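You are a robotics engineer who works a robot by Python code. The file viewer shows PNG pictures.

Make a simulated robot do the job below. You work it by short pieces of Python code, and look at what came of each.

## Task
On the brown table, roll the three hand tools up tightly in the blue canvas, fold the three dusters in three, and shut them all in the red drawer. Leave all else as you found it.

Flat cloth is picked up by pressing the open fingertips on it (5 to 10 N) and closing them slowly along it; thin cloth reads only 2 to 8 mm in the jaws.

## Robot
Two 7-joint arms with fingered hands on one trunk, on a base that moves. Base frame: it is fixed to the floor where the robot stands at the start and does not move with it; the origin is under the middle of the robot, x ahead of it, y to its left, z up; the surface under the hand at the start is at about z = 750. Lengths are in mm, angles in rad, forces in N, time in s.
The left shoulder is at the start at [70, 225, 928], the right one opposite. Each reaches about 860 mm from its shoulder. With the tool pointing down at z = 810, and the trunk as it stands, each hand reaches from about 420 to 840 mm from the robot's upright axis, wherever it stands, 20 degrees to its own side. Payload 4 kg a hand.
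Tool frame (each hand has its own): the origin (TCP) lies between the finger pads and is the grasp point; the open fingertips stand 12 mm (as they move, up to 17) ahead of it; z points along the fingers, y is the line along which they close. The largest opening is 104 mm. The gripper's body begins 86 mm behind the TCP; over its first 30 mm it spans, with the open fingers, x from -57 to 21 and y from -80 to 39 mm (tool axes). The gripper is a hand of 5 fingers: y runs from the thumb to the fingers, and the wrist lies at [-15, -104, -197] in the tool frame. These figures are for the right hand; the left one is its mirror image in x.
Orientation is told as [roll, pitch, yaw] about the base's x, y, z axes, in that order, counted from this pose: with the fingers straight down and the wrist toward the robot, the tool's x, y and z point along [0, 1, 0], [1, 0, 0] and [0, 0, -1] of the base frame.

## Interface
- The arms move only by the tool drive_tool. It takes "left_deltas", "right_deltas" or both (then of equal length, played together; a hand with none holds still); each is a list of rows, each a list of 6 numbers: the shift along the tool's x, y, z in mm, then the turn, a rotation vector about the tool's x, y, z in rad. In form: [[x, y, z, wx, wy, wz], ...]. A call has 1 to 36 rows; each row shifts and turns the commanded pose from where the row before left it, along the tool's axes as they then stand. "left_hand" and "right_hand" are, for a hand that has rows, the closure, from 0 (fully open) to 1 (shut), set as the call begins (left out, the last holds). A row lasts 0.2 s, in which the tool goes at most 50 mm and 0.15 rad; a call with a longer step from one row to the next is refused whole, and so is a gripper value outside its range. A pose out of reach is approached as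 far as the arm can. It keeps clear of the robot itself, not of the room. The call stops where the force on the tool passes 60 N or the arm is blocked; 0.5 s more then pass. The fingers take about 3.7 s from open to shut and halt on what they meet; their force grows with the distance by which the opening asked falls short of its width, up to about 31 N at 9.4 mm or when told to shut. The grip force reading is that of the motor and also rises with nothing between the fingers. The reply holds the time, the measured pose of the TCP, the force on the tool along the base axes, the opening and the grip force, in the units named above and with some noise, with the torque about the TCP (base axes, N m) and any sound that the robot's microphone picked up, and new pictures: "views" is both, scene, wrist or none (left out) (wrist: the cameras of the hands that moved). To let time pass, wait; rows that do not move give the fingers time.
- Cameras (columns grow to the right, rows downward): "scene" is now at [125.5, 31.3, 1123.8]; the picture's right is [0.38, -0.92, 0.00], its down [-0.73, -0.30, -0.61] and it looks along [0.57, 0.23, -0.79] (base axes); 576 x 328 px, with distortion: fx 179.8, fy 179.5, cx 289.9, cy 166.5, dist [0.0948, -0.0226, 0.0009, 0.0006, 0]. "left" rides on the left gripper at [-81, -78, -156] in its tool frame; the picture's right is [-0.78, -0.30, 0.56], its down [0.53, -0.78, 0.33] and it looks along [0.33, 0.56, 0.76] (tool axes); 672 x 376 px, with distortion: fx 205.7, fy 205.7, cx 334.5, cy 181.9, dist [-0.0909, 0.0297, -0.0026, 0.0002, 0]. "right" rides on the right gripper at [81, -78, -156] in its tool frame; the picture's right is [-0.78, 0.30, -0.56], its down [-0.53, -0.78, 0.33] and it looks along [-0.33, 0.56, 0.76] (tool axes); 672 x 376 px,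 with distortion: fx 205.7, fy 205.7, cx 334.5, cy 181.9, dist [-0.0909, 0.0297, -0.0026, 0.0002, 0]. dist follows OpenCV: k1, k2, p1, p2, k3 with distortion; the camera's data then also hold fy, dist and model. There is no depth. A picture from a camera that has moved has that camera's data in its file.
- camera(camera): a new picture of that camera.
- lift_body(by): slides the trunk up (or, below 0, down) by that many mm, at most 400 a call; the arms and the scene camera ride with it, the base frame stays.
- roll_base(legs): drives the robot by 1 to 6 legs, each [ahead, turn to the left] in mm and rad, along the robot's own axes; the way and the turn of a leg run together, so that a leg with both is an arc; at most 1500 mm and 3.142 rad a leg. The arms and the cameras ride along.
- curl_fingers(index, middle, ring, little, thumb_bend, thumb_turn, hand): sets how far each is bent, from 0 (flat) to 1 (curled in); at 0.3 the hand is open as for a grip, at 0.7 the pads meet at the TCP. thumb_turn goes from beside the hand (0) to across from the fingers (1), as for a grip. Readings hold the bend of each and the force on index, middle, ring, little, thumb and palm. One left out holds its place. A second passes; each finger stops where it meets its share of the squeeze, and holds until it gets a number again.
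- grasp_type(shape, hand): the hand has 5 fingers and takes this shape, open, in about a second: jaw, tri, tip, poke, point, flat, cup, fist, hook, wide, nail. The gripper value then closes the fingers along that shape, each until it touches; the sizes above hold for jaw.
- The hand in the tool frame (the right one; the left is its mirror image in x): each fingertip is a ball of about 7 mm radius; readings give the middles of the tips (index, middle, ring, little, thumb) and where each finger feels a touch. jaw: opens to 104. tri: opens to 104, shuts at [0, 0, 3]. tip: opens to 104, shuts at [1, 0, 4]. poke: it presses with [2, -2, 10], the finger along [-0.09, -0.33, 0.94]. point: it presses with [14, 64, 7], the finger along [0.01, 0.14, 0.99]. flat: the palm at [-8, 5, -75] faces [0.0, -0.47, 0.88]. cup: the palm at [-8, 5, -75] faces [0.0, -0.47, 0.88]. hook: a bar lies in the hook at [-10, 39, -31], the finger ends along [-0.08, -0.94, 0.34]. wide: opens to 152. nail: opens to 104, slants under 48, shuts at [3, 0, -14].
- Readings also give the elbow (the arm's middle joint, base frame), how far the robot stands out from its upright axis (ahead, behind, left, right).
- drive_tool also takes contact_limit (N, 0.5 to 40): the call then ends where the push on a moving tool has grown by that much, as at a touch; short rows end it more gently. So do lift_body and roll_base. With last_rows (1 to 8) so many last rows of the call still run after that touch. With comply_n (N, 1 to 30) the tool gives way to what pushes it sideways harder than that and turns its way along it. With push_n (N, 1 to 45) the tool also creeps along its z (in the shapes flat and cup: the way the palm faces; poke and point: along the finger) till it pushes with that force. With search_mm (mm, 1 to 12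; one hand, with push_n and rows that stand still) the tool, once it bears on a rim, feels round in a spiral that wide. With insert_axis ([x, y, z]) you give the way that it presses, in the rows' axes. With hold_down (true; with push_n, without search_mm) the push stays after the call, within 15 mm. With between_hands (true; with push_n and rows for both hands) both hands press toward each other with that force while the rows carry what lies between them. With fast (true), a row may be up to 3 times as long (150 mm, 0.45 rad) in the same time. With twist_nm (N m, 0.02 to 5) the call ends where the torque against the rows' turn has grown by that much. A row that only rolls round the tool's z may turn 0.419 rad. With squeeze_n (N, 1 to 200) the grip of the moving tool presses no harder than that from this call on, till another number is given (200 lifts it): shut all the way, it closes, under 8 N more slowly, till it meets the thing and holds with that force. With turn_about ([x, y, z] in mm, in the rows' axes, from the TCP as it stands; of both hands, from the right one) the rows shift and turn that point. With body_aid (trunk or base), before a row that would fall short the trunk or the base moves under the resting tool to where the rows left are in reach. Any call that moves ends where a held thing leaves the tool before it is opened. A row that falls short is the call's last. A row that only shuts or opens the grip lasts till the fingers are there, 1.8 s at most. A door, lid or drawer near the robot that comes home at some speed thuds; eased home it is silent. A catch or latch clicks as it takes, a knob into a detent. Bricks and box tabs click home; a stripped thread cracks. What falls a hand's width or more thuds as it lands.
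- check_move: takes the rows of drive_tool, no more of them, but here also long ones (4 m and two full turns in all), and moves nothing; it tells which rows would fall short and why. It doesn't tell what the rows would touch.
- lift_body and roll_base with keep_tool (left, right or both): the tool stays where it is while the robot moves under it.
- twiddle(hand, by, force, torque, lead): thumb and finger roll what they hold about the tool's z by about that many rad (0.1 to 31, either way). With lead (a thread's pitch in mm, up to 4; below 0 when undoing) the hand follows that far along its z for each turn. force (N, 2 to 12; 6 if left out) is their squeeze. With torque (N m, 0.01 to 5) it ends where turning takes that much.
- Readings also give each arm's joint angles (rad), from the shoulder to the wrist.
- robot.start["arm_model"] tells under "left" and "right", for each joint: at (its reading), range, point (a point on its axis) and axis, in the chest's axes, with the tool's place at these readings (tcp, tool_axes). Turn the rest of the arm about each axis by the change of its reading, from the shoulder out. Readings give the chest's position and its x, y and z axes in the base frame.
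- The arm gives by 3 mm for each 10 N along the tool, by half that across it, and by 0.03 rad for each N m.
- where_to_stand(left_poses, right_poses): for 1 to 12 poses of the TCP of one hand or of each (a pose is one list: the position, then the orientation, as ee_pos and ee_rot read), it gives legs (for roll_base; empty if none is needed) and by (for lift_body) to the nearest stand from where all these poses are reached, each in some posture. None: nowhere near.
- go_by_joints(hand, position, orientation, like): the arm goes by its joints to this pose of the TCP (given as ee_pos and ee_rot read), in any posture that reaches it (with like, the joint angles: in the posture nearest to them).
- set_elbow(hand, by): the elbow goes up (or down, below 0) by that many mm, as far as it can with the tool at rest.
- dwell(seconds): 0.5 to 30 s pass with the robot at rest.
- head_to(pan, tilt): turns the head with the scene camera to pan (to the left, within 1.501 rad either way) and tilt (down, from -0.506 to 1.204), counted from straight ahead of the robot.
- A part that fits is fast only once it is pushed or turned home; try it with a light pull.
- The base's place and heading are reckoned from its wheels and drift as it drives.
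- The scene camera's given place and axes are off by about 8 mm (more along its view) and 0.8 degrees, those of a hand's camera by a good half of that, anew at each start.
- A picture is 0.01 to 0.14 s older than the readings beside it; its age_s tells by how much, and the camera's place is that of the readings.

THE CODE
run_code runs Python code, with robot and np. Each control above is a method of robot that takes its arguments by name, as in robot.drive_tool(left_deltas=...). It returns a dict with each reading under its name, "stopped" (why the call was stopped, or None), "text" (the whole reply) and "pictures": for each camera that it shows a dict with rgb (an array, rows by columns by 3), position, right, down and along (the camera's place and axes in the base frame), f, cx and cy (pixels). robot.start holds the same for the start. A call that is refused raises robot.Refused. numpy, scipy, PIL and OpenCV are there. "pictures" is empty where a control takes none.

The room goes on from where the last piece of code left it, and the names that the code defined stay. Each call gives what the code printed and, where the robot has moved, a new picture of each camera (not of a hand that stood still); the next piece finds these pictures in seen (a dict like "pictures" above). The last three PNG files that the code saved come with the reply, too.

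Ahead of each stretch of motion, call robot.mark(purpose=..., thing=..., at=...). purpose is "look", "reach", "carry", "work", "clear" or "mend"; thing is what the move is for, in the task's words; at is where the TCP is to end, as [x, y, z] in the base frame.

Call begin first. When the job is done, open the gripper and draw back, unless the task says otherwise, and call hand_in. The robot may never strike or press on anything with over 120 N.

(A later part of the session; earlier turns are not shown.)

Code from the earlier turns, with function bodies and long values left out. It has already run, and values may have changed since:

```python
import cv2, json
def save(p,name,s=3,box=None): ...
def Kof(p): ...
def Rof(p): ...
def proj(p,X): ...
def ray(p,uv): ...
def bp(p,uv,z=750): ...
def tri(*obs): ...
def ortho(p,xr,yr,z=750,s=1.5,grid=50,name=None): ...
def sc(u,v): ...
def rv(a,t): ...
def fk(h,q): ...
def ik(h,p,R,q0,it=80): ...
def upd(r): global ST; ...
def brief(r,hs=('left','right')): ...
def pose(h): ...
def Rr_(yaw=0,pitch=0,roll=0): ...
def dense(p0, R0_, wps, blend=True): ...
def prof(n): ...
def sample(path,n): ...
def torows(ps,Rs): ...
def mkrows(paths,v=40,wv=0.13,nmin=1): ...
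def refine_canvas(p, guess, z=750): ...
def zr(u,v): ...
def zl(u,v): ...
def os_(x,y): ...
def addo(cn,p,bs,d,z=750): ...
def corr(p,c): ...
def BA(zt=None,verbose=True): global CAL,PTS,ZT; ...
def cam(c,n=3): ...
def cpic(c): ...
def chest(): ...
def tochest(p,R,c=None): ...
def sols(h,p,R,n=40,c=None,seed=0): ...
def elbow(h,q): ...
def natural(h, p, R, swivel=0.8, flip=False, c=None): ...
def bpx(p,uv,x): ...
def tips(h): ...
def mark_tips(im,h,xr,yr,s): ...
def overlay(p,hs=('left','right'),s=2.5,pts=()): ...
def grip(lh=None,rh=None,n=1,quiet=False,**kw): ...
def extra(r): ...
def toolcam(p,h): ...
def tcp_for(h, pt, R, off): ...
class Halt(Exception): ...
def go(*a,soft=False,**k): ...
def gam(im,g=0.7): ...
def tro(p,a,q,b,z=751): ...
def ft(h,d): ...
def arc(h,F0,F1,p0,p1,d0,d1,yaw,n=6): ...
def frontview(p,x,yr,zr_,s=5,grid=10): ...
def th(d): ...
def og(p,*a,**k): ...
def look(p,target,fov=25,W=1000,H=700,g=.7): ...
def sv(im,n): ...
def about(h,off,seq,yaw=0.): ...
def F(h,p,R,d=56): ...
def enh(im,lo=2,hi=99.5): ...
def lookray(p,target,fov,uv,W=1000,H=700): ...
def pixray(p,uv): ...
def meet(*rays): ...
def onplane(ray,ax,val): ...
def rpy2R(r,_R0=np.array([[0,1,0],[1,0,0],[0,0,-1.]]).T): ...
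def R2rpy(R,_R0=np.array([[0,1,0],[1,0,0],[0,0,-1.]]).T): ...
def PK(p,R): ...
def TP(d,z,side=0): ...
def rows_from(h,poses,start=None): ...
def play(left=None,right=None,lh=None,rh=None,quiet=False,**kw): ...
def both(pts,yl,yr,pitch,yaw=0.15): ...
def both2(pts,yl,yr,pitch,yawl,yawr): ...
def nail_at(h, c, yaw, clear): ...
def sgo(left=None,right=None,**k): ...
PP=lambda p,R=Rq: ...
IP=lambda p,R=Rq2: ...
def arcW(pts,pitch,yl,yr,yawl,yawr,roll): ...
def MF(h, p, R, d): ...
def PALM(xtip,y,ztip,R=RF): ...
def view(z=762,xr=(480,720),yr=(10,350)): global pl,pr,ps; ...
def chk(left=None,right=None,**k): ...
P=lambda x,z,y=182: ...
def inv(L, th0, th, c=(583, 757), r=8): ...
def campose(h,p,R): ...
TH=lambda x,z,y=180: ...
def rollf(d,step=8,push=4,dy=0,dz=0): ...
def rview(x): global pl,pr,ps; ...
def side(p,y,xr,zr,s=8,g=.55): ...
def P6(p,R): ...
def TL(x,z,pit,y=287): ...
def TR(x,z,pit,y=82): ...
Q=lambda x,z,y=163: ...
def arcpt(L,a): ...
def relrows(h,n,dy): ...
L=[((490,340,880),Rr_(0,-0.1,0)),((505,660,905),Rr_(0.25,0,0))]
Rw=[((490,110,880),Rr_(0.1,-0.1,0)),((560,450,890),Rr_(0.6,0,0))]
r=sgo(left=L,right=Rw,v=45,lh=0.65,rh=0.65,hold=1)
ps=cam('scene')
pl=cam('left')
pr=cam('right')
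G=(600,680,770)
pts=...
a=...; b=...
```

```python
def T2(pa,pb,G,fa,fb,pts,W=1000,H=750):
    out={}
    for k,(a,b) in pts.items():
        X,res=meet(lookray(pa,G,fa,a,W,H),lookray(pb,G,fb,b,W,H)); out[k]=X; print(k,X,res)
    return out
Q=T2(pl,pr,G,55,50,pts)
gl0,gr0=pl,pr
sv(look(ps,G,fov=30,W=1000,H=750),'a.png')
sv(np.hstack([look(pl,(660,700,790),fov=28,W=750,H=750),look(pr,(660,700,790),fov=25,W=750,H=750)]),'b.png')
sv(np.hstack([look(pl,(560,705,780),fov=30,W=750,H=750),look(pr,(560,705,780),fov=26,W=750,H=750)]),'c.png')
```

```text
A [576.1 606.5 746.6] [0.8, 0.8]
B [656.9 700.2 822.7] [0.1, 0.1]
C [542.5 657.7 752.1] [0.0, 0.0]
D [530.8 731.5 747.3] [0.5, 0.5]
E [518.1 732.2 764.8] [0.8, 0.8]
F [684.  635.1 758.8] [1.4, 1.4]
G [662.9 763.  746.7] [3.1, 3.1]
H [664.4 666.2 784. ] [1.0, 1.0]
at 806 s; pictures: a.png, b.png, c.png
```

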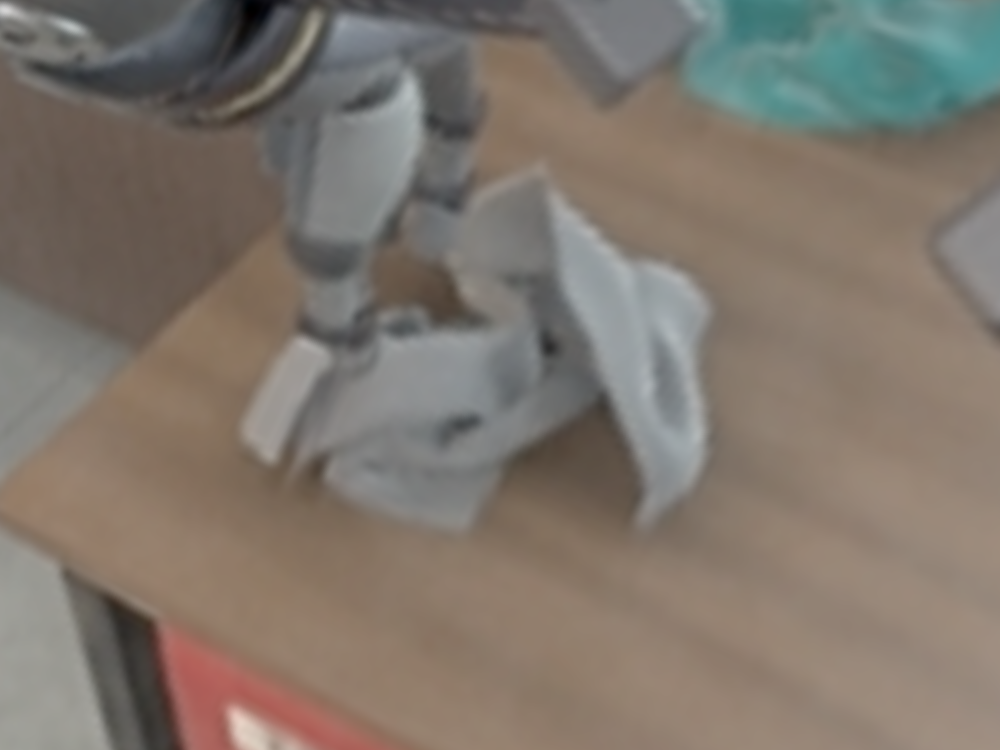

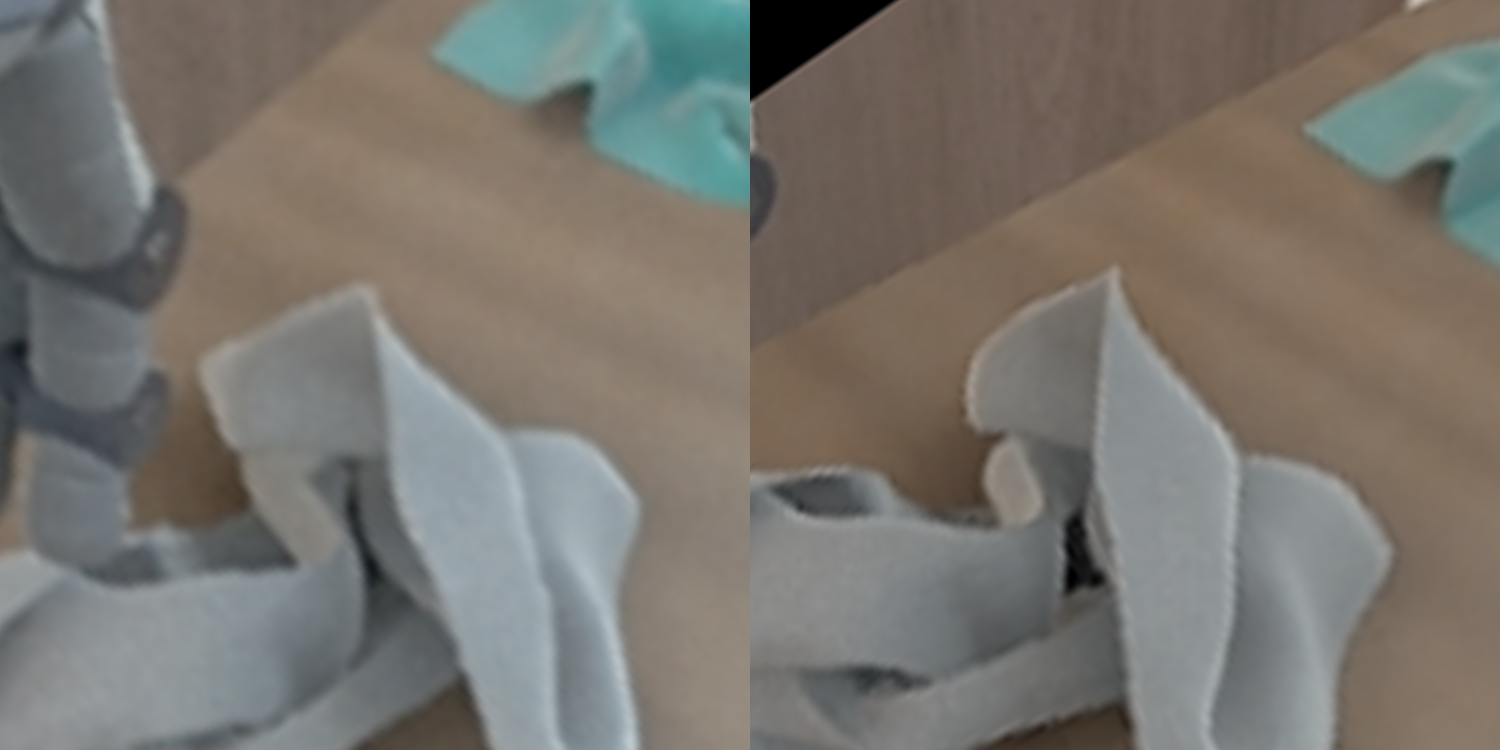

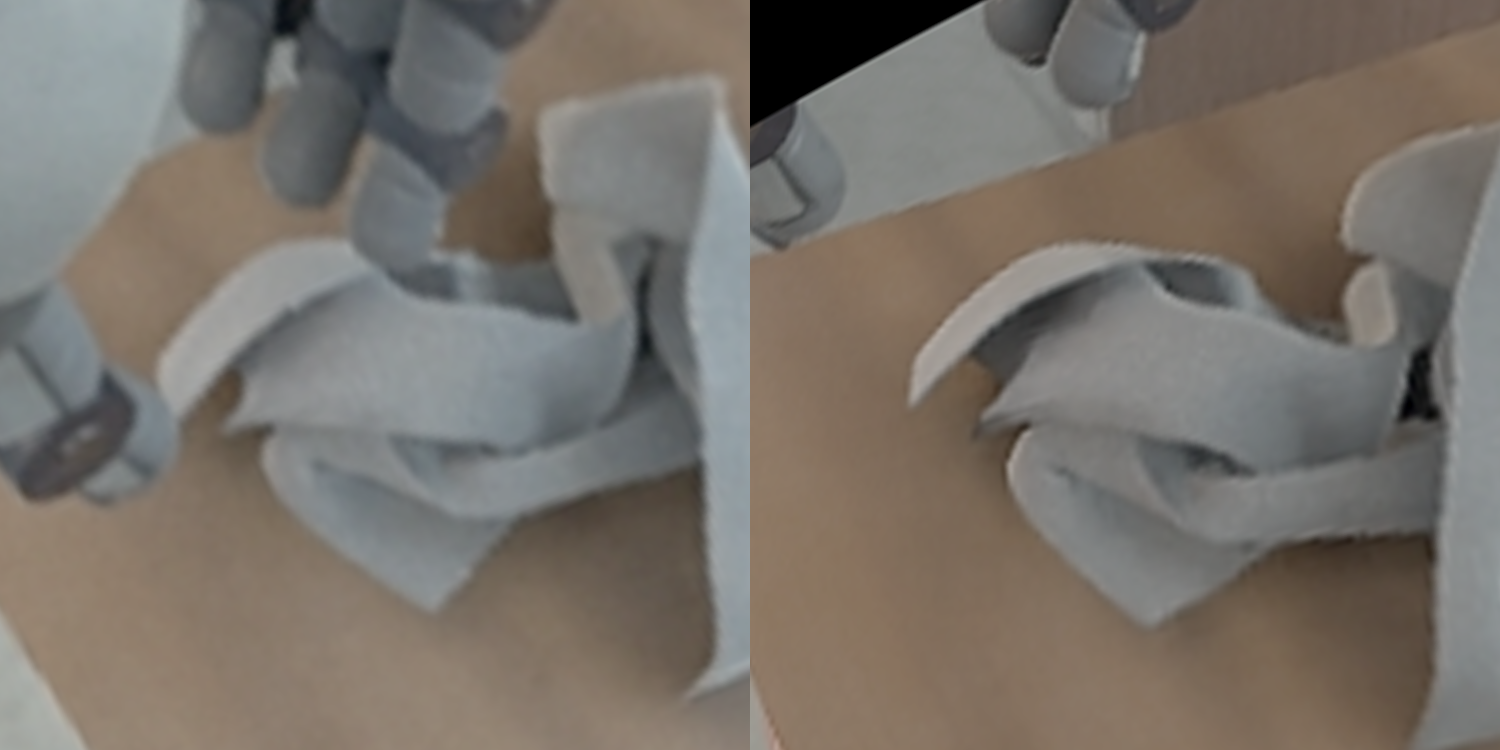

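```python
class Rect:
    def __init__(s,pa,pb,target,size=200,W=750,H=750,g=.7):
        s.pa,s.pb=pa,pb;s.W,s.H=W,H
        T=np.array(target,float);oa,ob=pa['position'],pb['position']
        ex=ob-oa;ex/=np.linalg.norm(ex)
        a=T-(oa+ob)/2;ez=a-ex*(a@ex);s.d=np.linalg.norm(ez);ez/=s.d
        ey=np.cross(ez,ex);s.E=np.array([ex,ey,ez]);s.T=T;s.k=size/W
        u,v=np.meshgrid(np.arange(W)-W/2,np.arange(H)-H/2)
        X=T+u[...,None]*s.k*ex+v[...,None]*s.k*ey
        s.im=[]
        for p in(pa,pb):
            uv=np.nan_to_num(proj(p,X),nan=-10).astype(np.float32)
            s.im.append(cv2.remap(gam(p['rgb'],g),uv[...,0],uv[...,1],cv2.INTER_CUBIC))
    def pt(s,u,v): return s.T+(u-s.W/2)*s.k*s.E[0]+(v-s.H/2)*s.k*s.E[1]
    def tri(s,ua,ub,v,vb=None):
        if ub>=s.W: ub=ub-s.W
        rs=[]
        for p,u,vv in((s.pa,ua,v),(s.pb,ub,v if vb is None else vb)):
            d=s.pt(u,vv)-p['position'];rs.append((p['position'],d/np.linalg.norm(d)))
        return meet(*rs)[0]
    def show(s,name,step=50,marks=()):
        ims=[i.copy() for i in s.im]
        for im,p in zip(ims,(s.pa,s.pb)):
            for X in marks:
                X=np.array(X,float);o=p['position'];d=X-o;t=((s.T-o)@s.E[2])/(d@s.E[2]);q=o+d*t-s.T
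                cv2.circle(im,(int(q@s.E[0]/s.k+s.W/2),int(q@s.E[1]/s.k+s.H/2)),int(7.5*t/s.k),(255,0,0),1,cv2.LINE_AA)
        im=np.ascontiguousarray(np.hstack(ims));ov=im.copy()
        for v in range(0,s.H,step): cv2.line(ov,(0,v),(2*s.W,v),(255,255,0),1)
        for u in range(0,2*s.W,step): cv2.line(ov,(u,0),(u,s.H),(255,255,0),1)
        im=cv2.addWeighted(im,.85,ov,.15,0)
        for v in range(0,s.H,step): cv2.putText(im,str(v),(2,v+4),0,.4,(255,255,0),1,cv2.LINE_AA)
        for u in range(0,2*s.W,100): cv2.putText(im,str(u),(u-12,12),0,.4,(255,255,0),1,cv2.LINE_AA)
        sv(im,name)
RA=Rect(pl,pr,(600,625,770),160);RA.show('a.png')
RE=Rect(pl,pr,(545,720,780),160);RE.show('b.png')
```

```text
at 806 s; pictures: a.png, b.png
```

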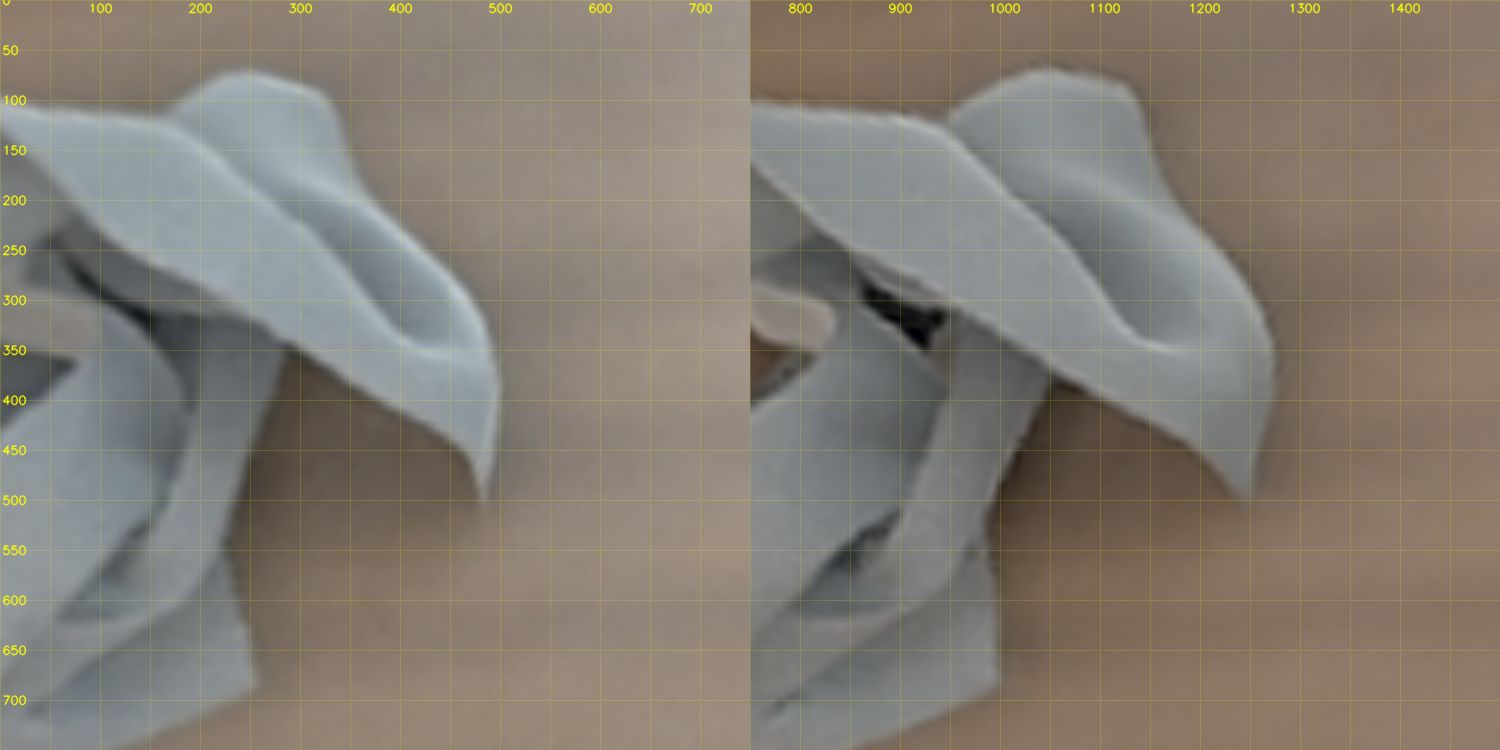

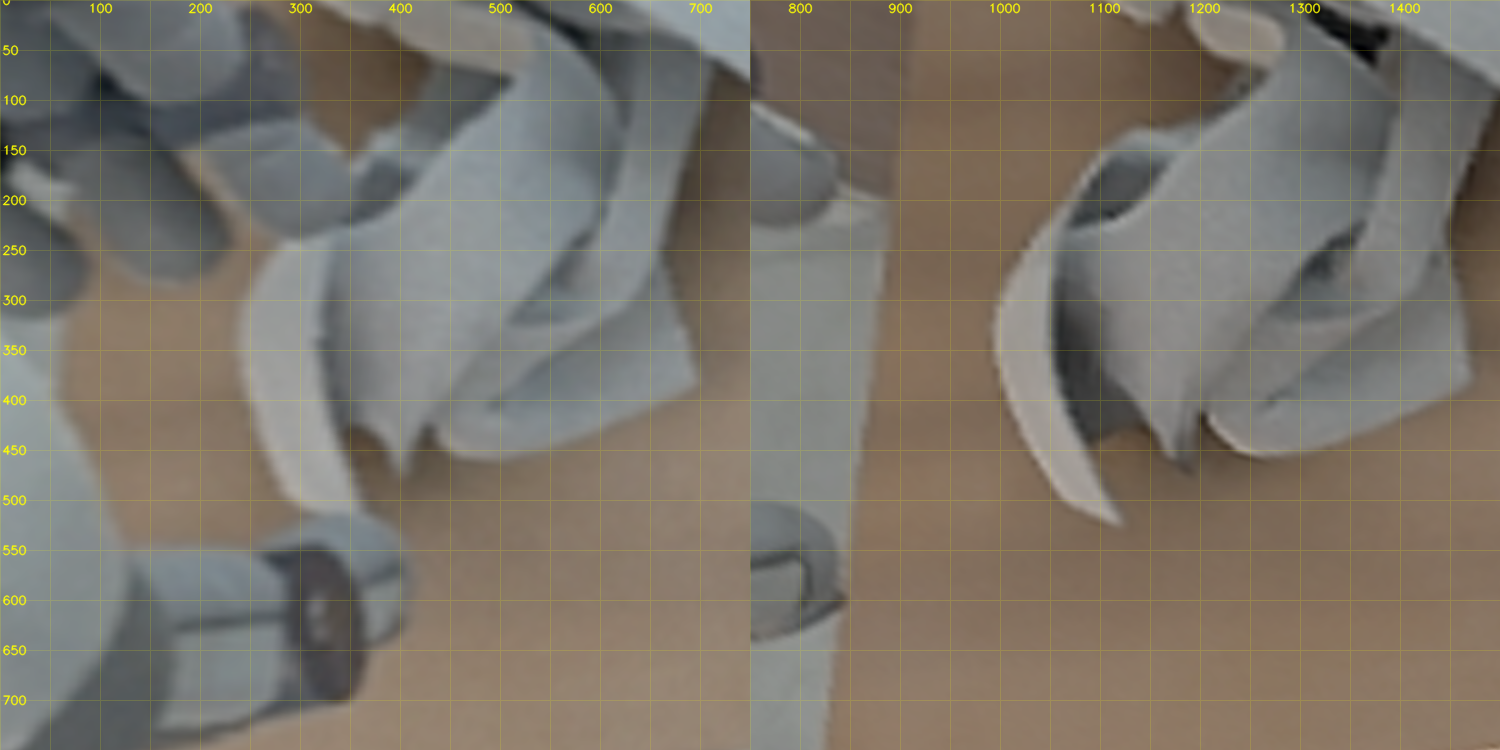

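```python
print('A edge1')
for ua,ub,v in [(484,1247,502),(462,1203,450),(385,1107,400),(295,1030,350),(215,945,300),(135,850,250),(80,790,200),(30,750,155)]: print(v,RA.tri(ua,ub,v))
print('A outline2')
for ua,ub,v in [(494,1260,450),(500,1270,400),(494,1273,350),(473,1255,300),(423,1220,250),(372,1175,200),(345,1152,150),(330,1135,100)]: print(v,RA.tri(ua,ub,v))
print('A ridge')
for ua,ub,v in [(430,1165,352),(372,1108,300),(330,1065,250),(268,1012,200),(215,962,150)]: print(v,RA.tri(ua,ub,v))
print('E left')
for ua,ub,v in [(287,1068,500),(262,1032,450),(248,1007,400),(238,993,350),(243,998,300),(280,1030,250)]: print(v,RE.tri(ua,ub,v))
print('E right')
for ua,ub,v in [(358,1112,500),(345,1088,450),(330,1068,400),(320,1053,350),(320,1050,300),(330,1055,250)]: print(v,RE.tri(ua,ub,v))
print('D')
for ua,ub,v in [(402,1185,472),(385,1158,440),(420,1195,430),(435,1200,400)]: print(v,RE.tri(ua,ub,v))
print('C')
for ua,ub,v in [(698,1472,378),(677,1458,300),(660,1447,240),(600,1360,425),(490,1250,458),(435,1207,420)]: print(v,RE.tri(ua,ub,v))
```

```text
A edge1
502 [577.3 607.7 745.4]
450 [581.  608.2 767.1]
400 [585.9 619.8 786.2]
350 [601.1 638.2 784.7]
300 [610.1 651.8 794.5]
250 [615.2 662.8 809.8]
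200 [623.2 670.8 818.2]
155 [636.1 681.6 817.8]
A outline2
450 [588.4 604.  747.5]
400 [599.7 601.4 748.8]
350 [613.5 601.9 746.4]
300 [625.7 605.2 749.5]
250 [644.8 617.  743.4]
200 [660.3 628.3 744.9]
150 [674.4 633.8 747.5]
100 [684.5 635.1 754.9]
A ridge
352 [597.9 610.9 780.7]
300 [609.  621.2 786.2]
250 [618.8 628.  792.4]
200 [633.1 640.6 792.8]
150 [645.  650.6 796.9]
E left
500 [526.9 756.7 752.9]
450 [536.2 755.2 765.1]
400 [544.7 751.5 776.3]
350 [554.4 750.3 782. ]
300 [564.6 747.8 784.4]
250 [572.7 736.4 789.3]
E right
500 [520.4 728.8 771.3]
450 [529.  725.7 781.8]
400 [538.3 725.4 788. ]
350 [547.4 724.2 794. ]
300 [556.5 721.7 798.3]
250 [564.8 716.5 803.5]
D
472 [530.8 730.6 749.1]
440 [536.1 729.1 759.4]
430 [537.9 721.8 757.3]
400 [541.8 713.6 766.1]
C
378 [542.6 657.8 752.1]
300 [562.  661.9 751.4]
240 [577.7 665.5 750.4]
425 [531.8 676.9 763.4]
458 [527.3 701.6 765.1]
420 [539.1 716.9 759.7]
at 806 s; pictures: none, as the robot has not moved
```

```python
Lw=[((480,850,930),Rr_(0.25,0,0))]
for nm,p in (('A',(598,616,770)),('C',(545,674,763))):
  for yaw in (0,0.3,0.6):
    for pit in (0,-0.3,-0.55):
        R=Rr_(yaw,pit,0.1)
        print(nm,yaw,pit,chk(left=Lw,right=[((p[0]-20,p[1]-20,850),R),(p,R)])[:120])
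```

```text
A 0 0 every row is in reach
A 0 -0.3 every row is in reach
A 0 -0.55 every row is in reach
A 0.3 0 every row is in reach
A 0.3 -0.3 every row is in reach
A 0.3 -0.55 every row is in reach
A 0.6 0 every row is in reach
A 0.6 -0.3 every row is in reach
A 0.6 -0.55 every row is in reach
C 0 0 right hand would fall short: row 11, 12 (row 11: the arm would meet the robot's body; short by 7.0 mm and 0.0 rad; no cl
C 0 -0.3 right hand would fall short: row 10, 11 (row 10: the arm would meet the robot's body; short by 10.0 mm and 0.0 rad; no c
C 0 -0.55 right hand would fall short: row 8, 9, 10 (row 8: the arm would meet the robot's body; short by 4.0 mm and 0.017 rad; no
C 0.3 0 every row is in reach
C 0.3 -0.3 every row is in reach
C 0.3 -0.55 every row is in reach
C 0.6 0 every row is in reach
C 0.6 -0.3 every row is in reach
C 0.6 -0.55 every row is in reach
at 806 s; pictures: scene
```

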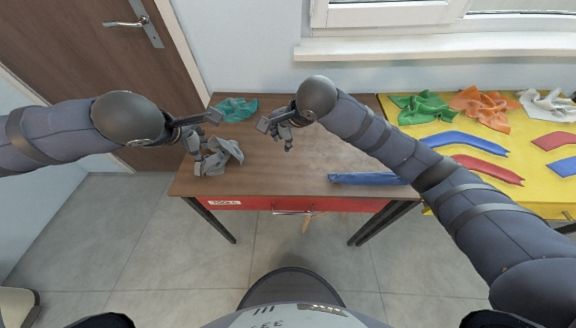

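```python
RA_=Rr_(-0.1,-0.75,0.05)
def thumb_at(pt,R,d): return tcp_for('right',pt,R,(0,-d/2,3))
p0=thumb_at((556,621,793),RA_,48)
Lw=[((520,810,915),Rr_(0.1,0,0))]
Rw=[((555,560,865),Rr_(0.2,-0.45,0.05)),(p0,RA_)]
print(p0,chk(left=Lw,right=Rw+[(thumb_at((595,618,764),RA_,48),RA_)]))
robot.mark(purpose='reach',thing='grey duster corner',at=[612,618,783])
r=sgo(left=Lw,right=Rw,v=35,rh=0.68,hold=1)
ps=cam('scene');pl=cam('left');pr=cam('right')
G=(600,620,770)
sv(np.hstack([look(pl,G,fov=35,W=750,H=750),look(pr,G,fov=45,W=750,H=750)]),'a.png')
print(pl['position'],pr['position'],tips('right'))
```

```text
[571.42567719 619.30157941 811.55165359] every row is in reach
t=809.5 stop=None
  left p=[519.5, 810.6, 915.2] rot=[0.0, -0.004, 0.108] F=[1.5, -1.5, 0.0] w=35.6 g=0.1 ff=[0.0, 0.1, 0.1, 0.0, 0.0, 0.0]
  right p=[571.6, 619.5, 812.4] rot=[0.056, -0.751, -0.096] F=[-2.8, 0.3, 0.0] w=32.5 g=0.0 ff=[0.0, 0.1, 0.0, 0.1, 0.0, 0.0]
[ 453.86831711  721.4944286  1070.7652631 ] [407.98912296 712.99775771 876.46670945] [[591.60406074 623.20945947 825.7419438 ]
 [590.55641246 606.35878327 824.98224342]
 [587.66512558 589.76163881 827.97310546]
 [579.77869533 575.42487342 836.66916068]
 [555.77621503 619.96068025 794.14936706]]
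at 809 s; pictures: scene, right, left, a.png
```

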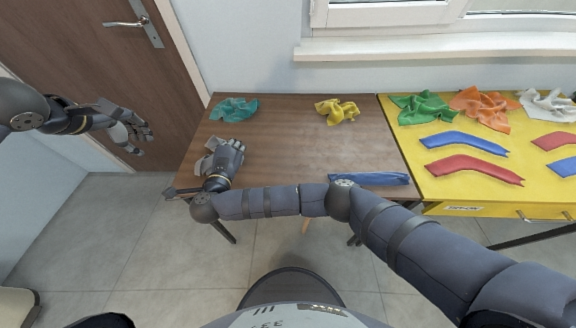

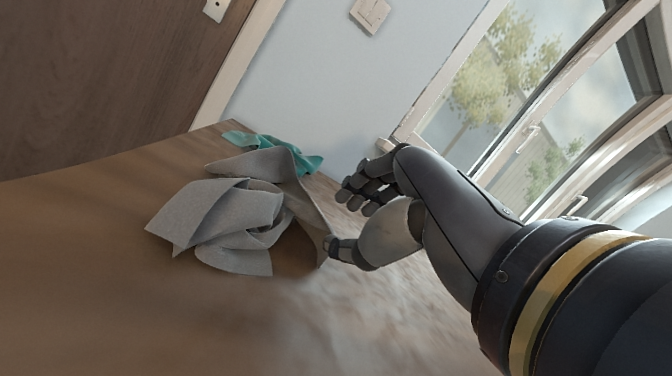

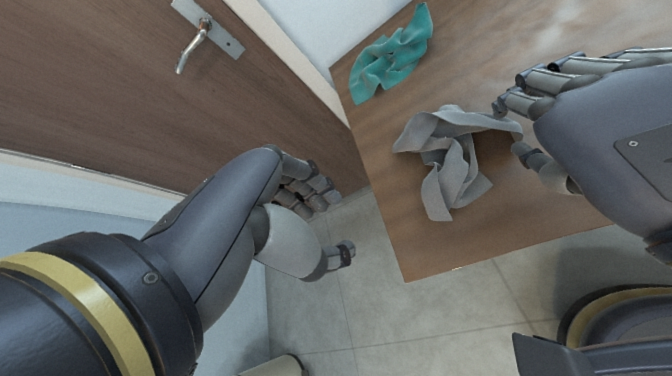

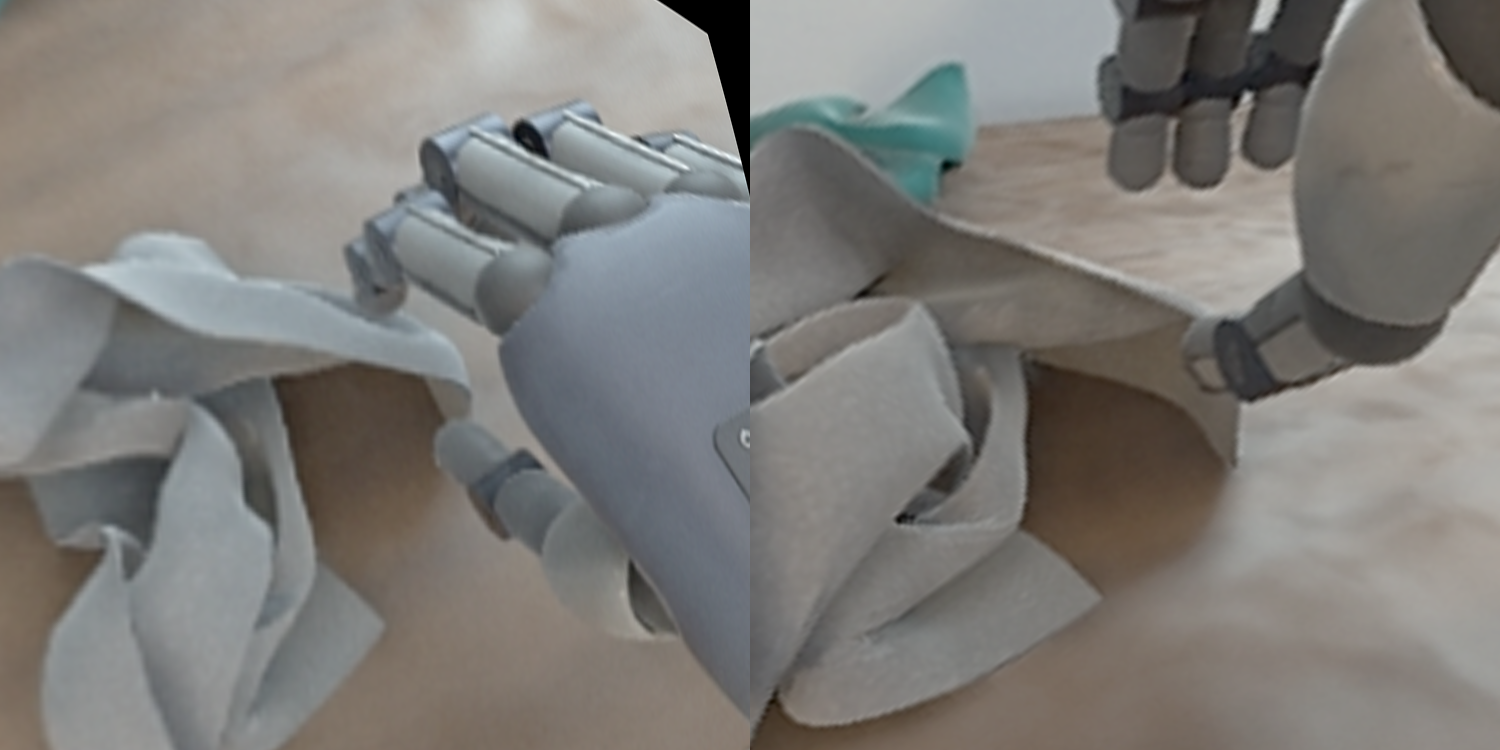

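```python
gl1,gr1=pl,pr
G=(590,690,775)
sv(look(pr,G,fov=62,W=1300,H=800,g=.6),'a.png'); sv(look(pl,G,fov=45,W=1000,H=900),'b.png')
G2=(600,620,770)
print(meet(lookray(pr,G2,45,(1235-750,467),750,750),lookray(gr0,(600,680,770),50,(582,588),1000,750)))
```

```text
(array([573. , 602.9, 753.1]), [1.2, 1.2])
at 809 s; pictures: a.png, b.png
```

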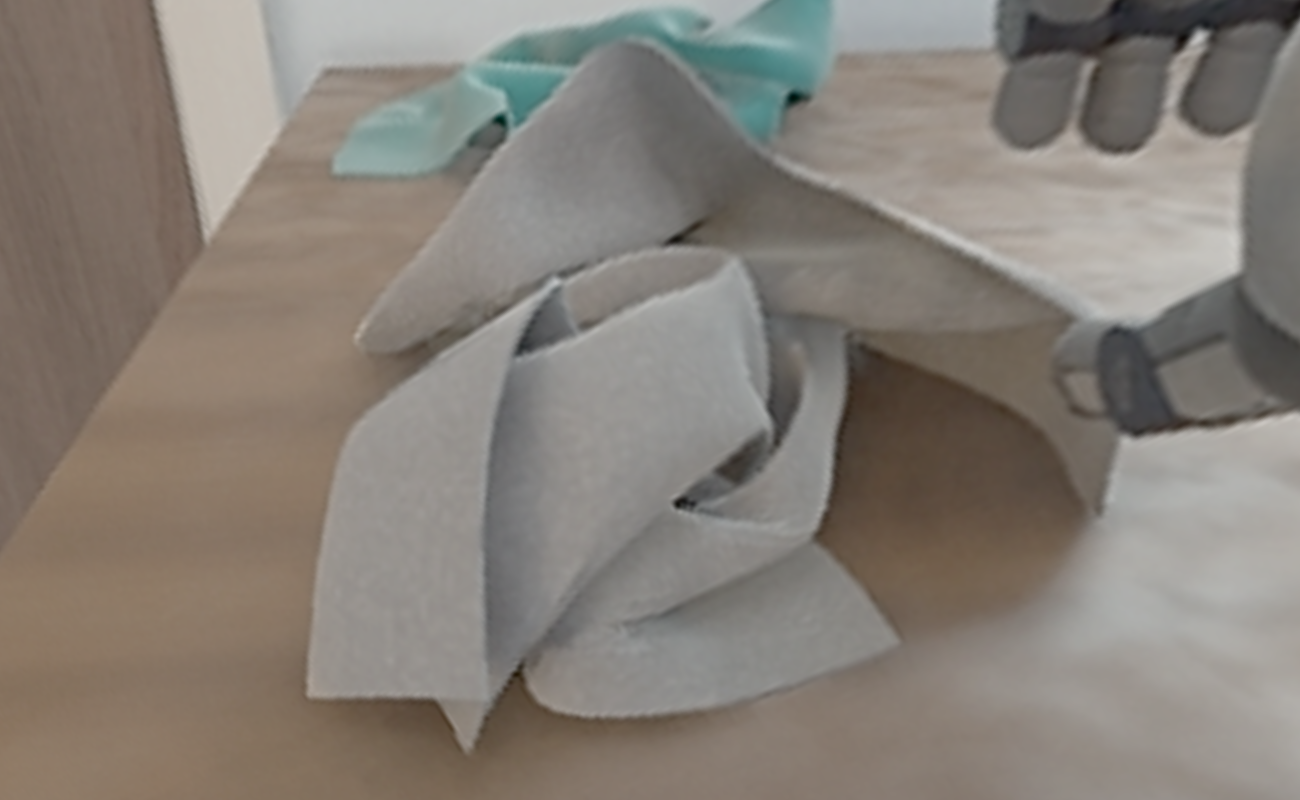

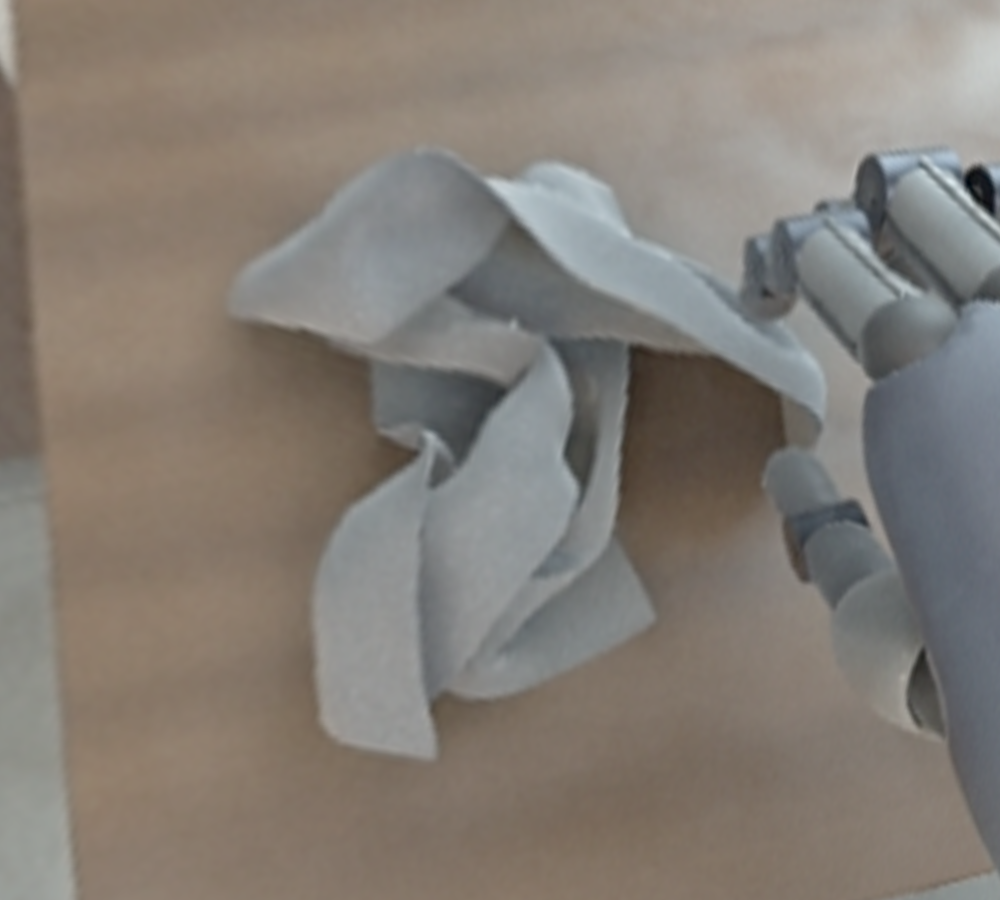

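```python
robot.mark(purpose='reach',thing='grey duster corner',at=[596,615,771])
r=sgo(right=[(thumb_at((570,618,769),RA_,48),RA_),(thumb_at((590,614,764),RA_,48),RA_)],v=14,soft=True)
rows=[(thumb_at((590,614,764),RA_,max(15,48-5.6*(i+1))),RA_) for i in range(8)]
r=play(right=rows,rh=1.0,squeeze_n=20)
pl=cam('left');pr=cam('right')
G=(600,620,770)
sv(np.hstack([look(pl,G,fov=35,W=750,H=750),look(pr,G,fov=45,W=750,H=750)]),'a.png')
```

```text
t=810.8 stop=None
  right p=[605.6, 612.8, 782.8] rot=[0.054, -0.749, -0.105] F=[0.3, -0.5, -1.1] w=32.5 g=0.0 ff=[0.0, 0.0, 0.1, 0.0, 0.0, 0.1]
t=812.9 stop=None
  right p=[593.1, 613.0, 771.1] rot=[0.042, -0.751, -0.096] F=[-2.0, -2.3, 0.7] w=0.0 g=20.1 ff=[0.0, 0.1, 0.0, 0.0, 0.0, 0.1]
   >> left_mean force: [1.22, -0.71, -0.14]
   >> right_mean force: [-2.42, -2.09, 1.43]
at 813 s; pictures: scene, right, a.png
```

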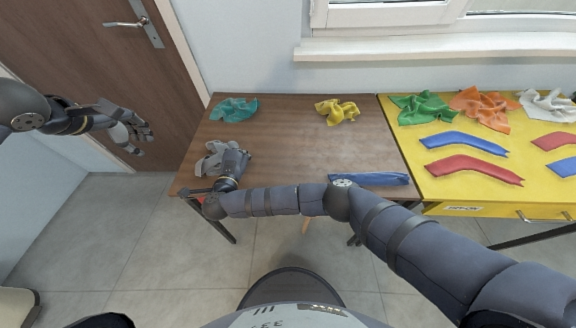

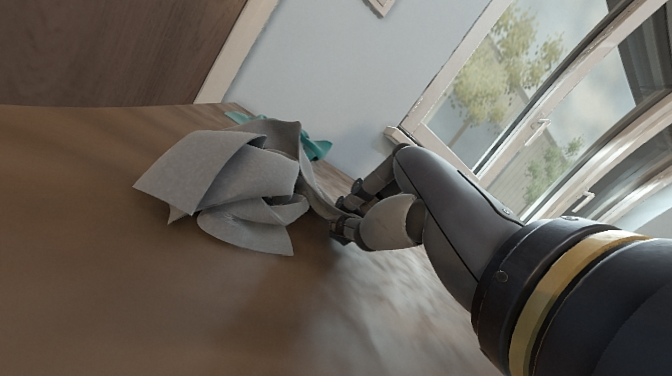

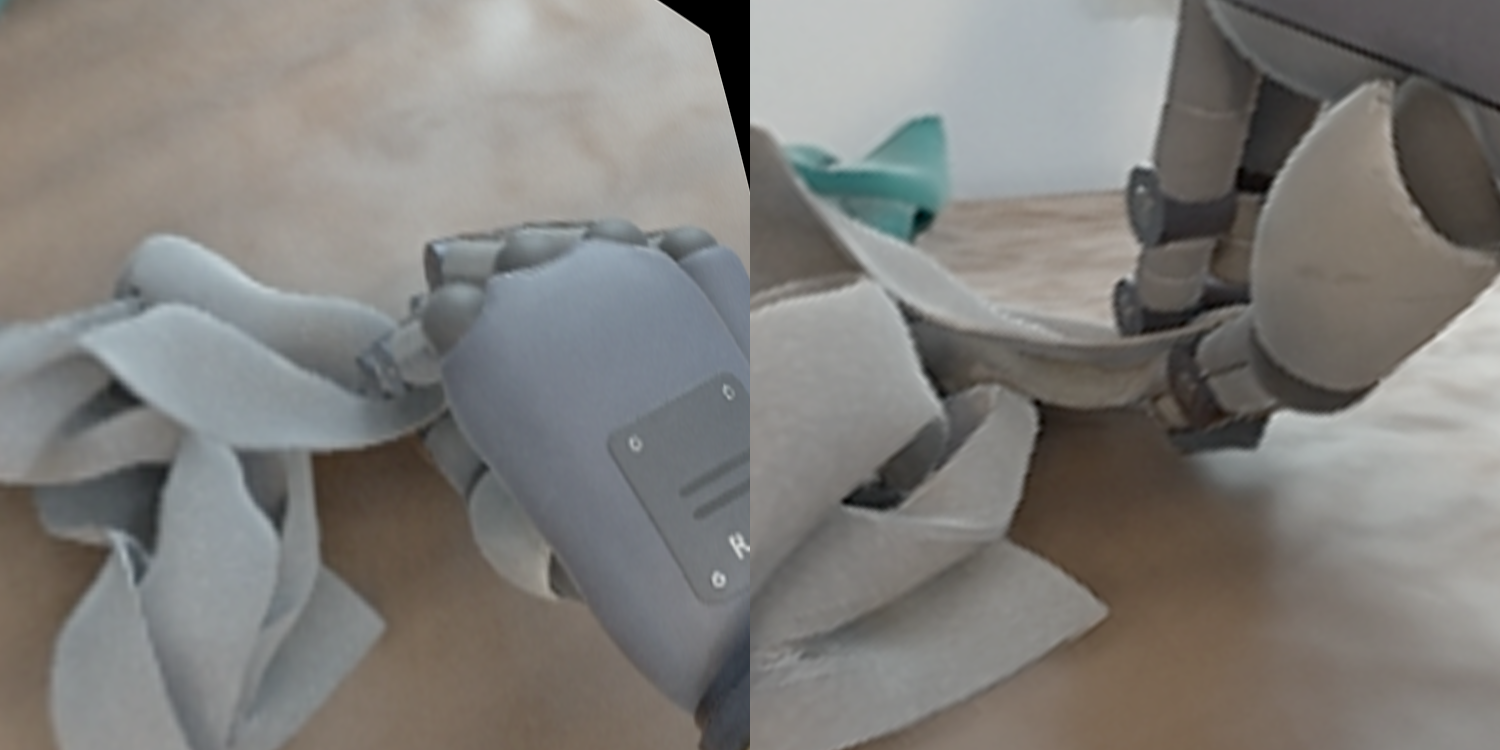

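```python
robot.mark(purpose='work',thing='grey duster: draw it open by one corner',at=[610,470,930])
r=sgo(right=[((598,590,830),Rr_(0,-0.7,0.1)),((610,470,930),Rr_(0.1,-0.6,0.15))],v=25,soft=True,hold=2)
ps=cam('scene');pl=cam('left');pr=cam('right')
G=(600,610,820)
sv(look(pl,G,fov=70,W=1100,H=850),'a.png');sv(look(pr,G,fov=90,W=1100,H=850),'b.png');sv(look(ps,G,fov=45,W=1100,H=850),'c.png')
```

```text
t=815.8 stop=None
  right p=[610.0, 469.4, 930.0] rot=[0.148, -0.599, 0.096] F=[-2.5, -0.1, -1.2] w=0.0 g=20.0 ff=[0.0, 0.0, 0.1, 0.0, 0.0, 0.0]
   >> left_mean force: [0.11, -0.09, -0.07]
   >> right_mean force: [-2.52, -0.81, -0.89]
at 816 s; pictures: scene, right, a.png, b.png, c.png
```

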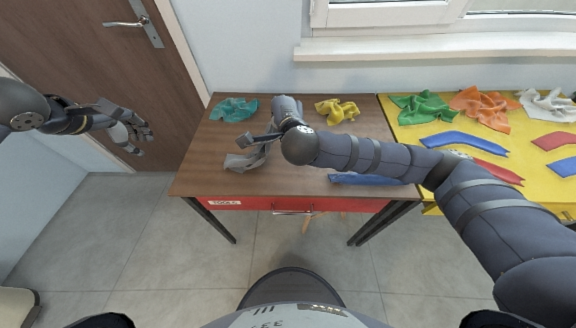

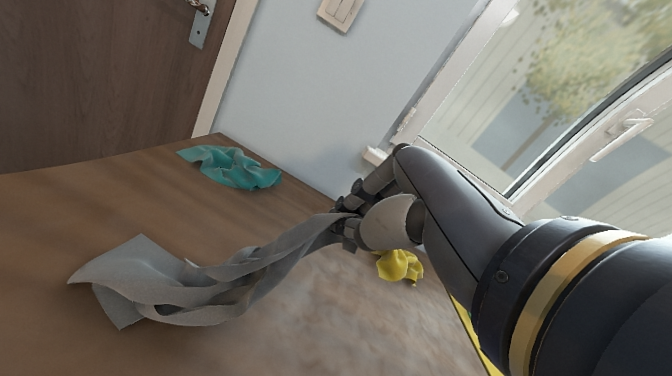

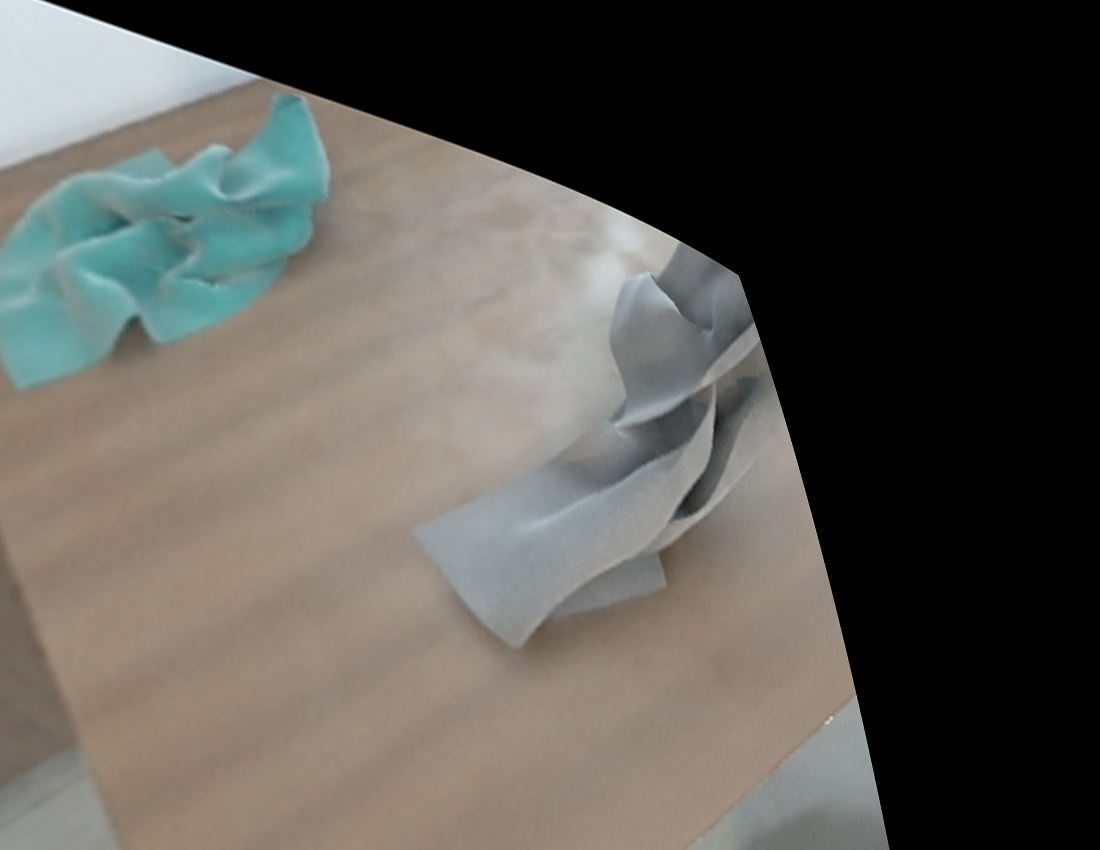

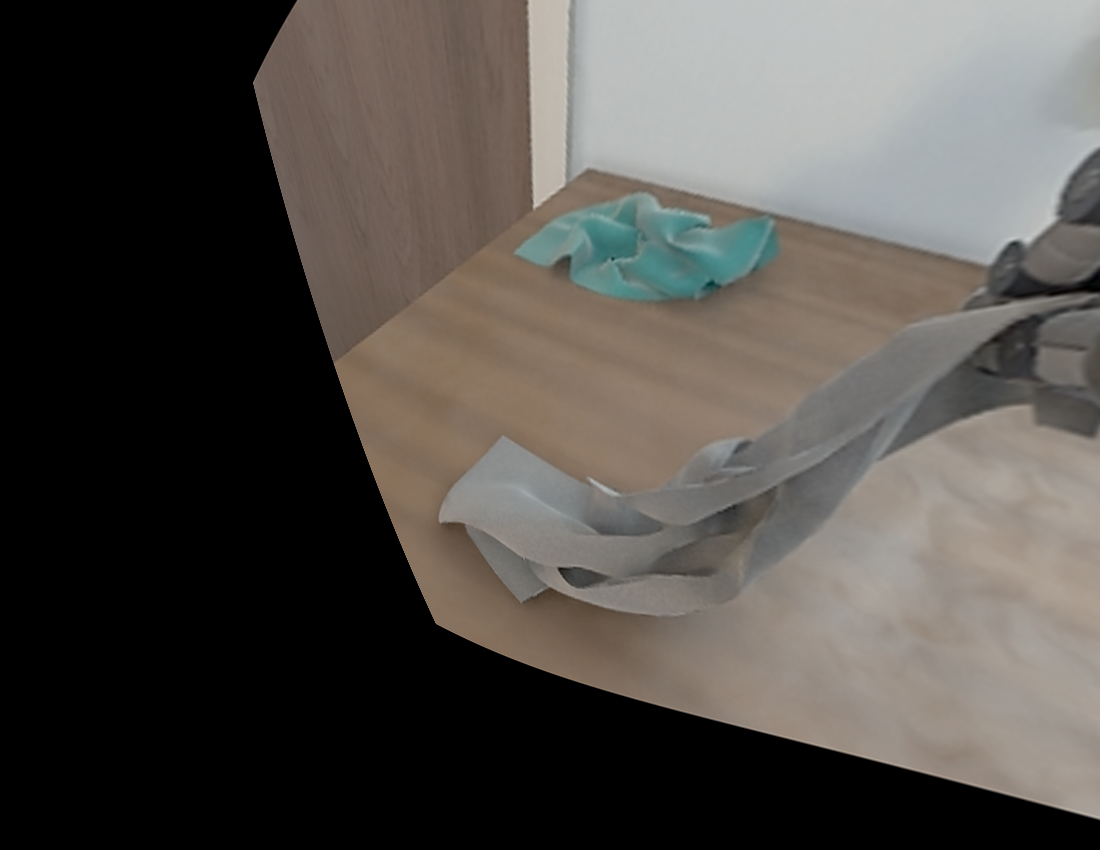

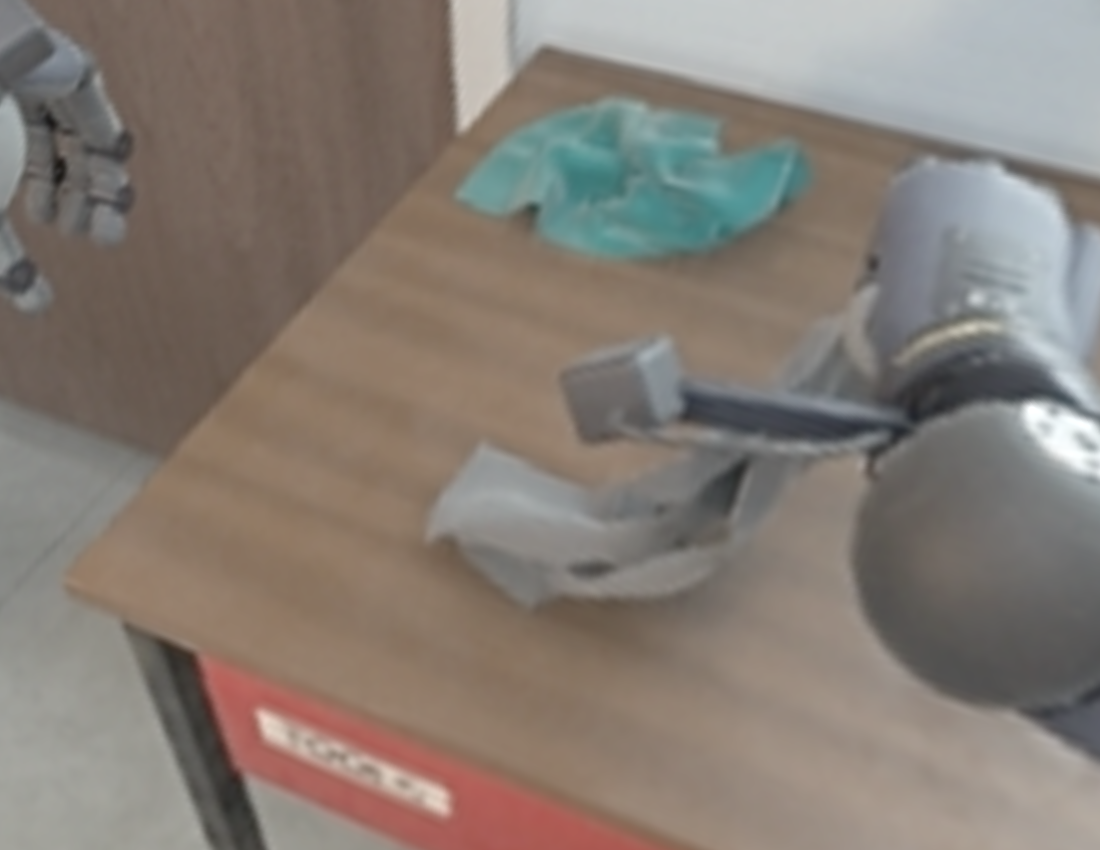

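```python
G=(600,610,820)
Q=T2(pl,pr,G,70,90,{'adj':((615,425),(588,478)),'P':((413,530),(505,437)),'Q':((520,650),(440,520)),'C':((666,585),(523,602))},1100,850)
for k,X in Q.items(): print(k,np.linalg.norm(X-pose('right')[0]).round())
G=Q['adj']
sv(np.hstack([look(pl,G,fov=32,W=750,H=750),look(pr,G,fov=45,W=750,H=750)]),'a.png')
print(pl['position'],pr['position'])
```

```text
adj [591.  582.4 805.9] [0.7, 0.7]
P [633.5 664.8 745.5] [0.2, 0.2]
Q [556.6 659.3 749.9] [1.0, 1.0]
C [540.5 591.  749.7] [0.0, 0.0]
adj 169.0
P 270.0
Q 267.0
C 228.0
[ 453.86829704  720.99369366 1070.66469838] [ 441.11271389  515.57527286 1024.3178892 ]
at 816 s; pictures: a.png
```

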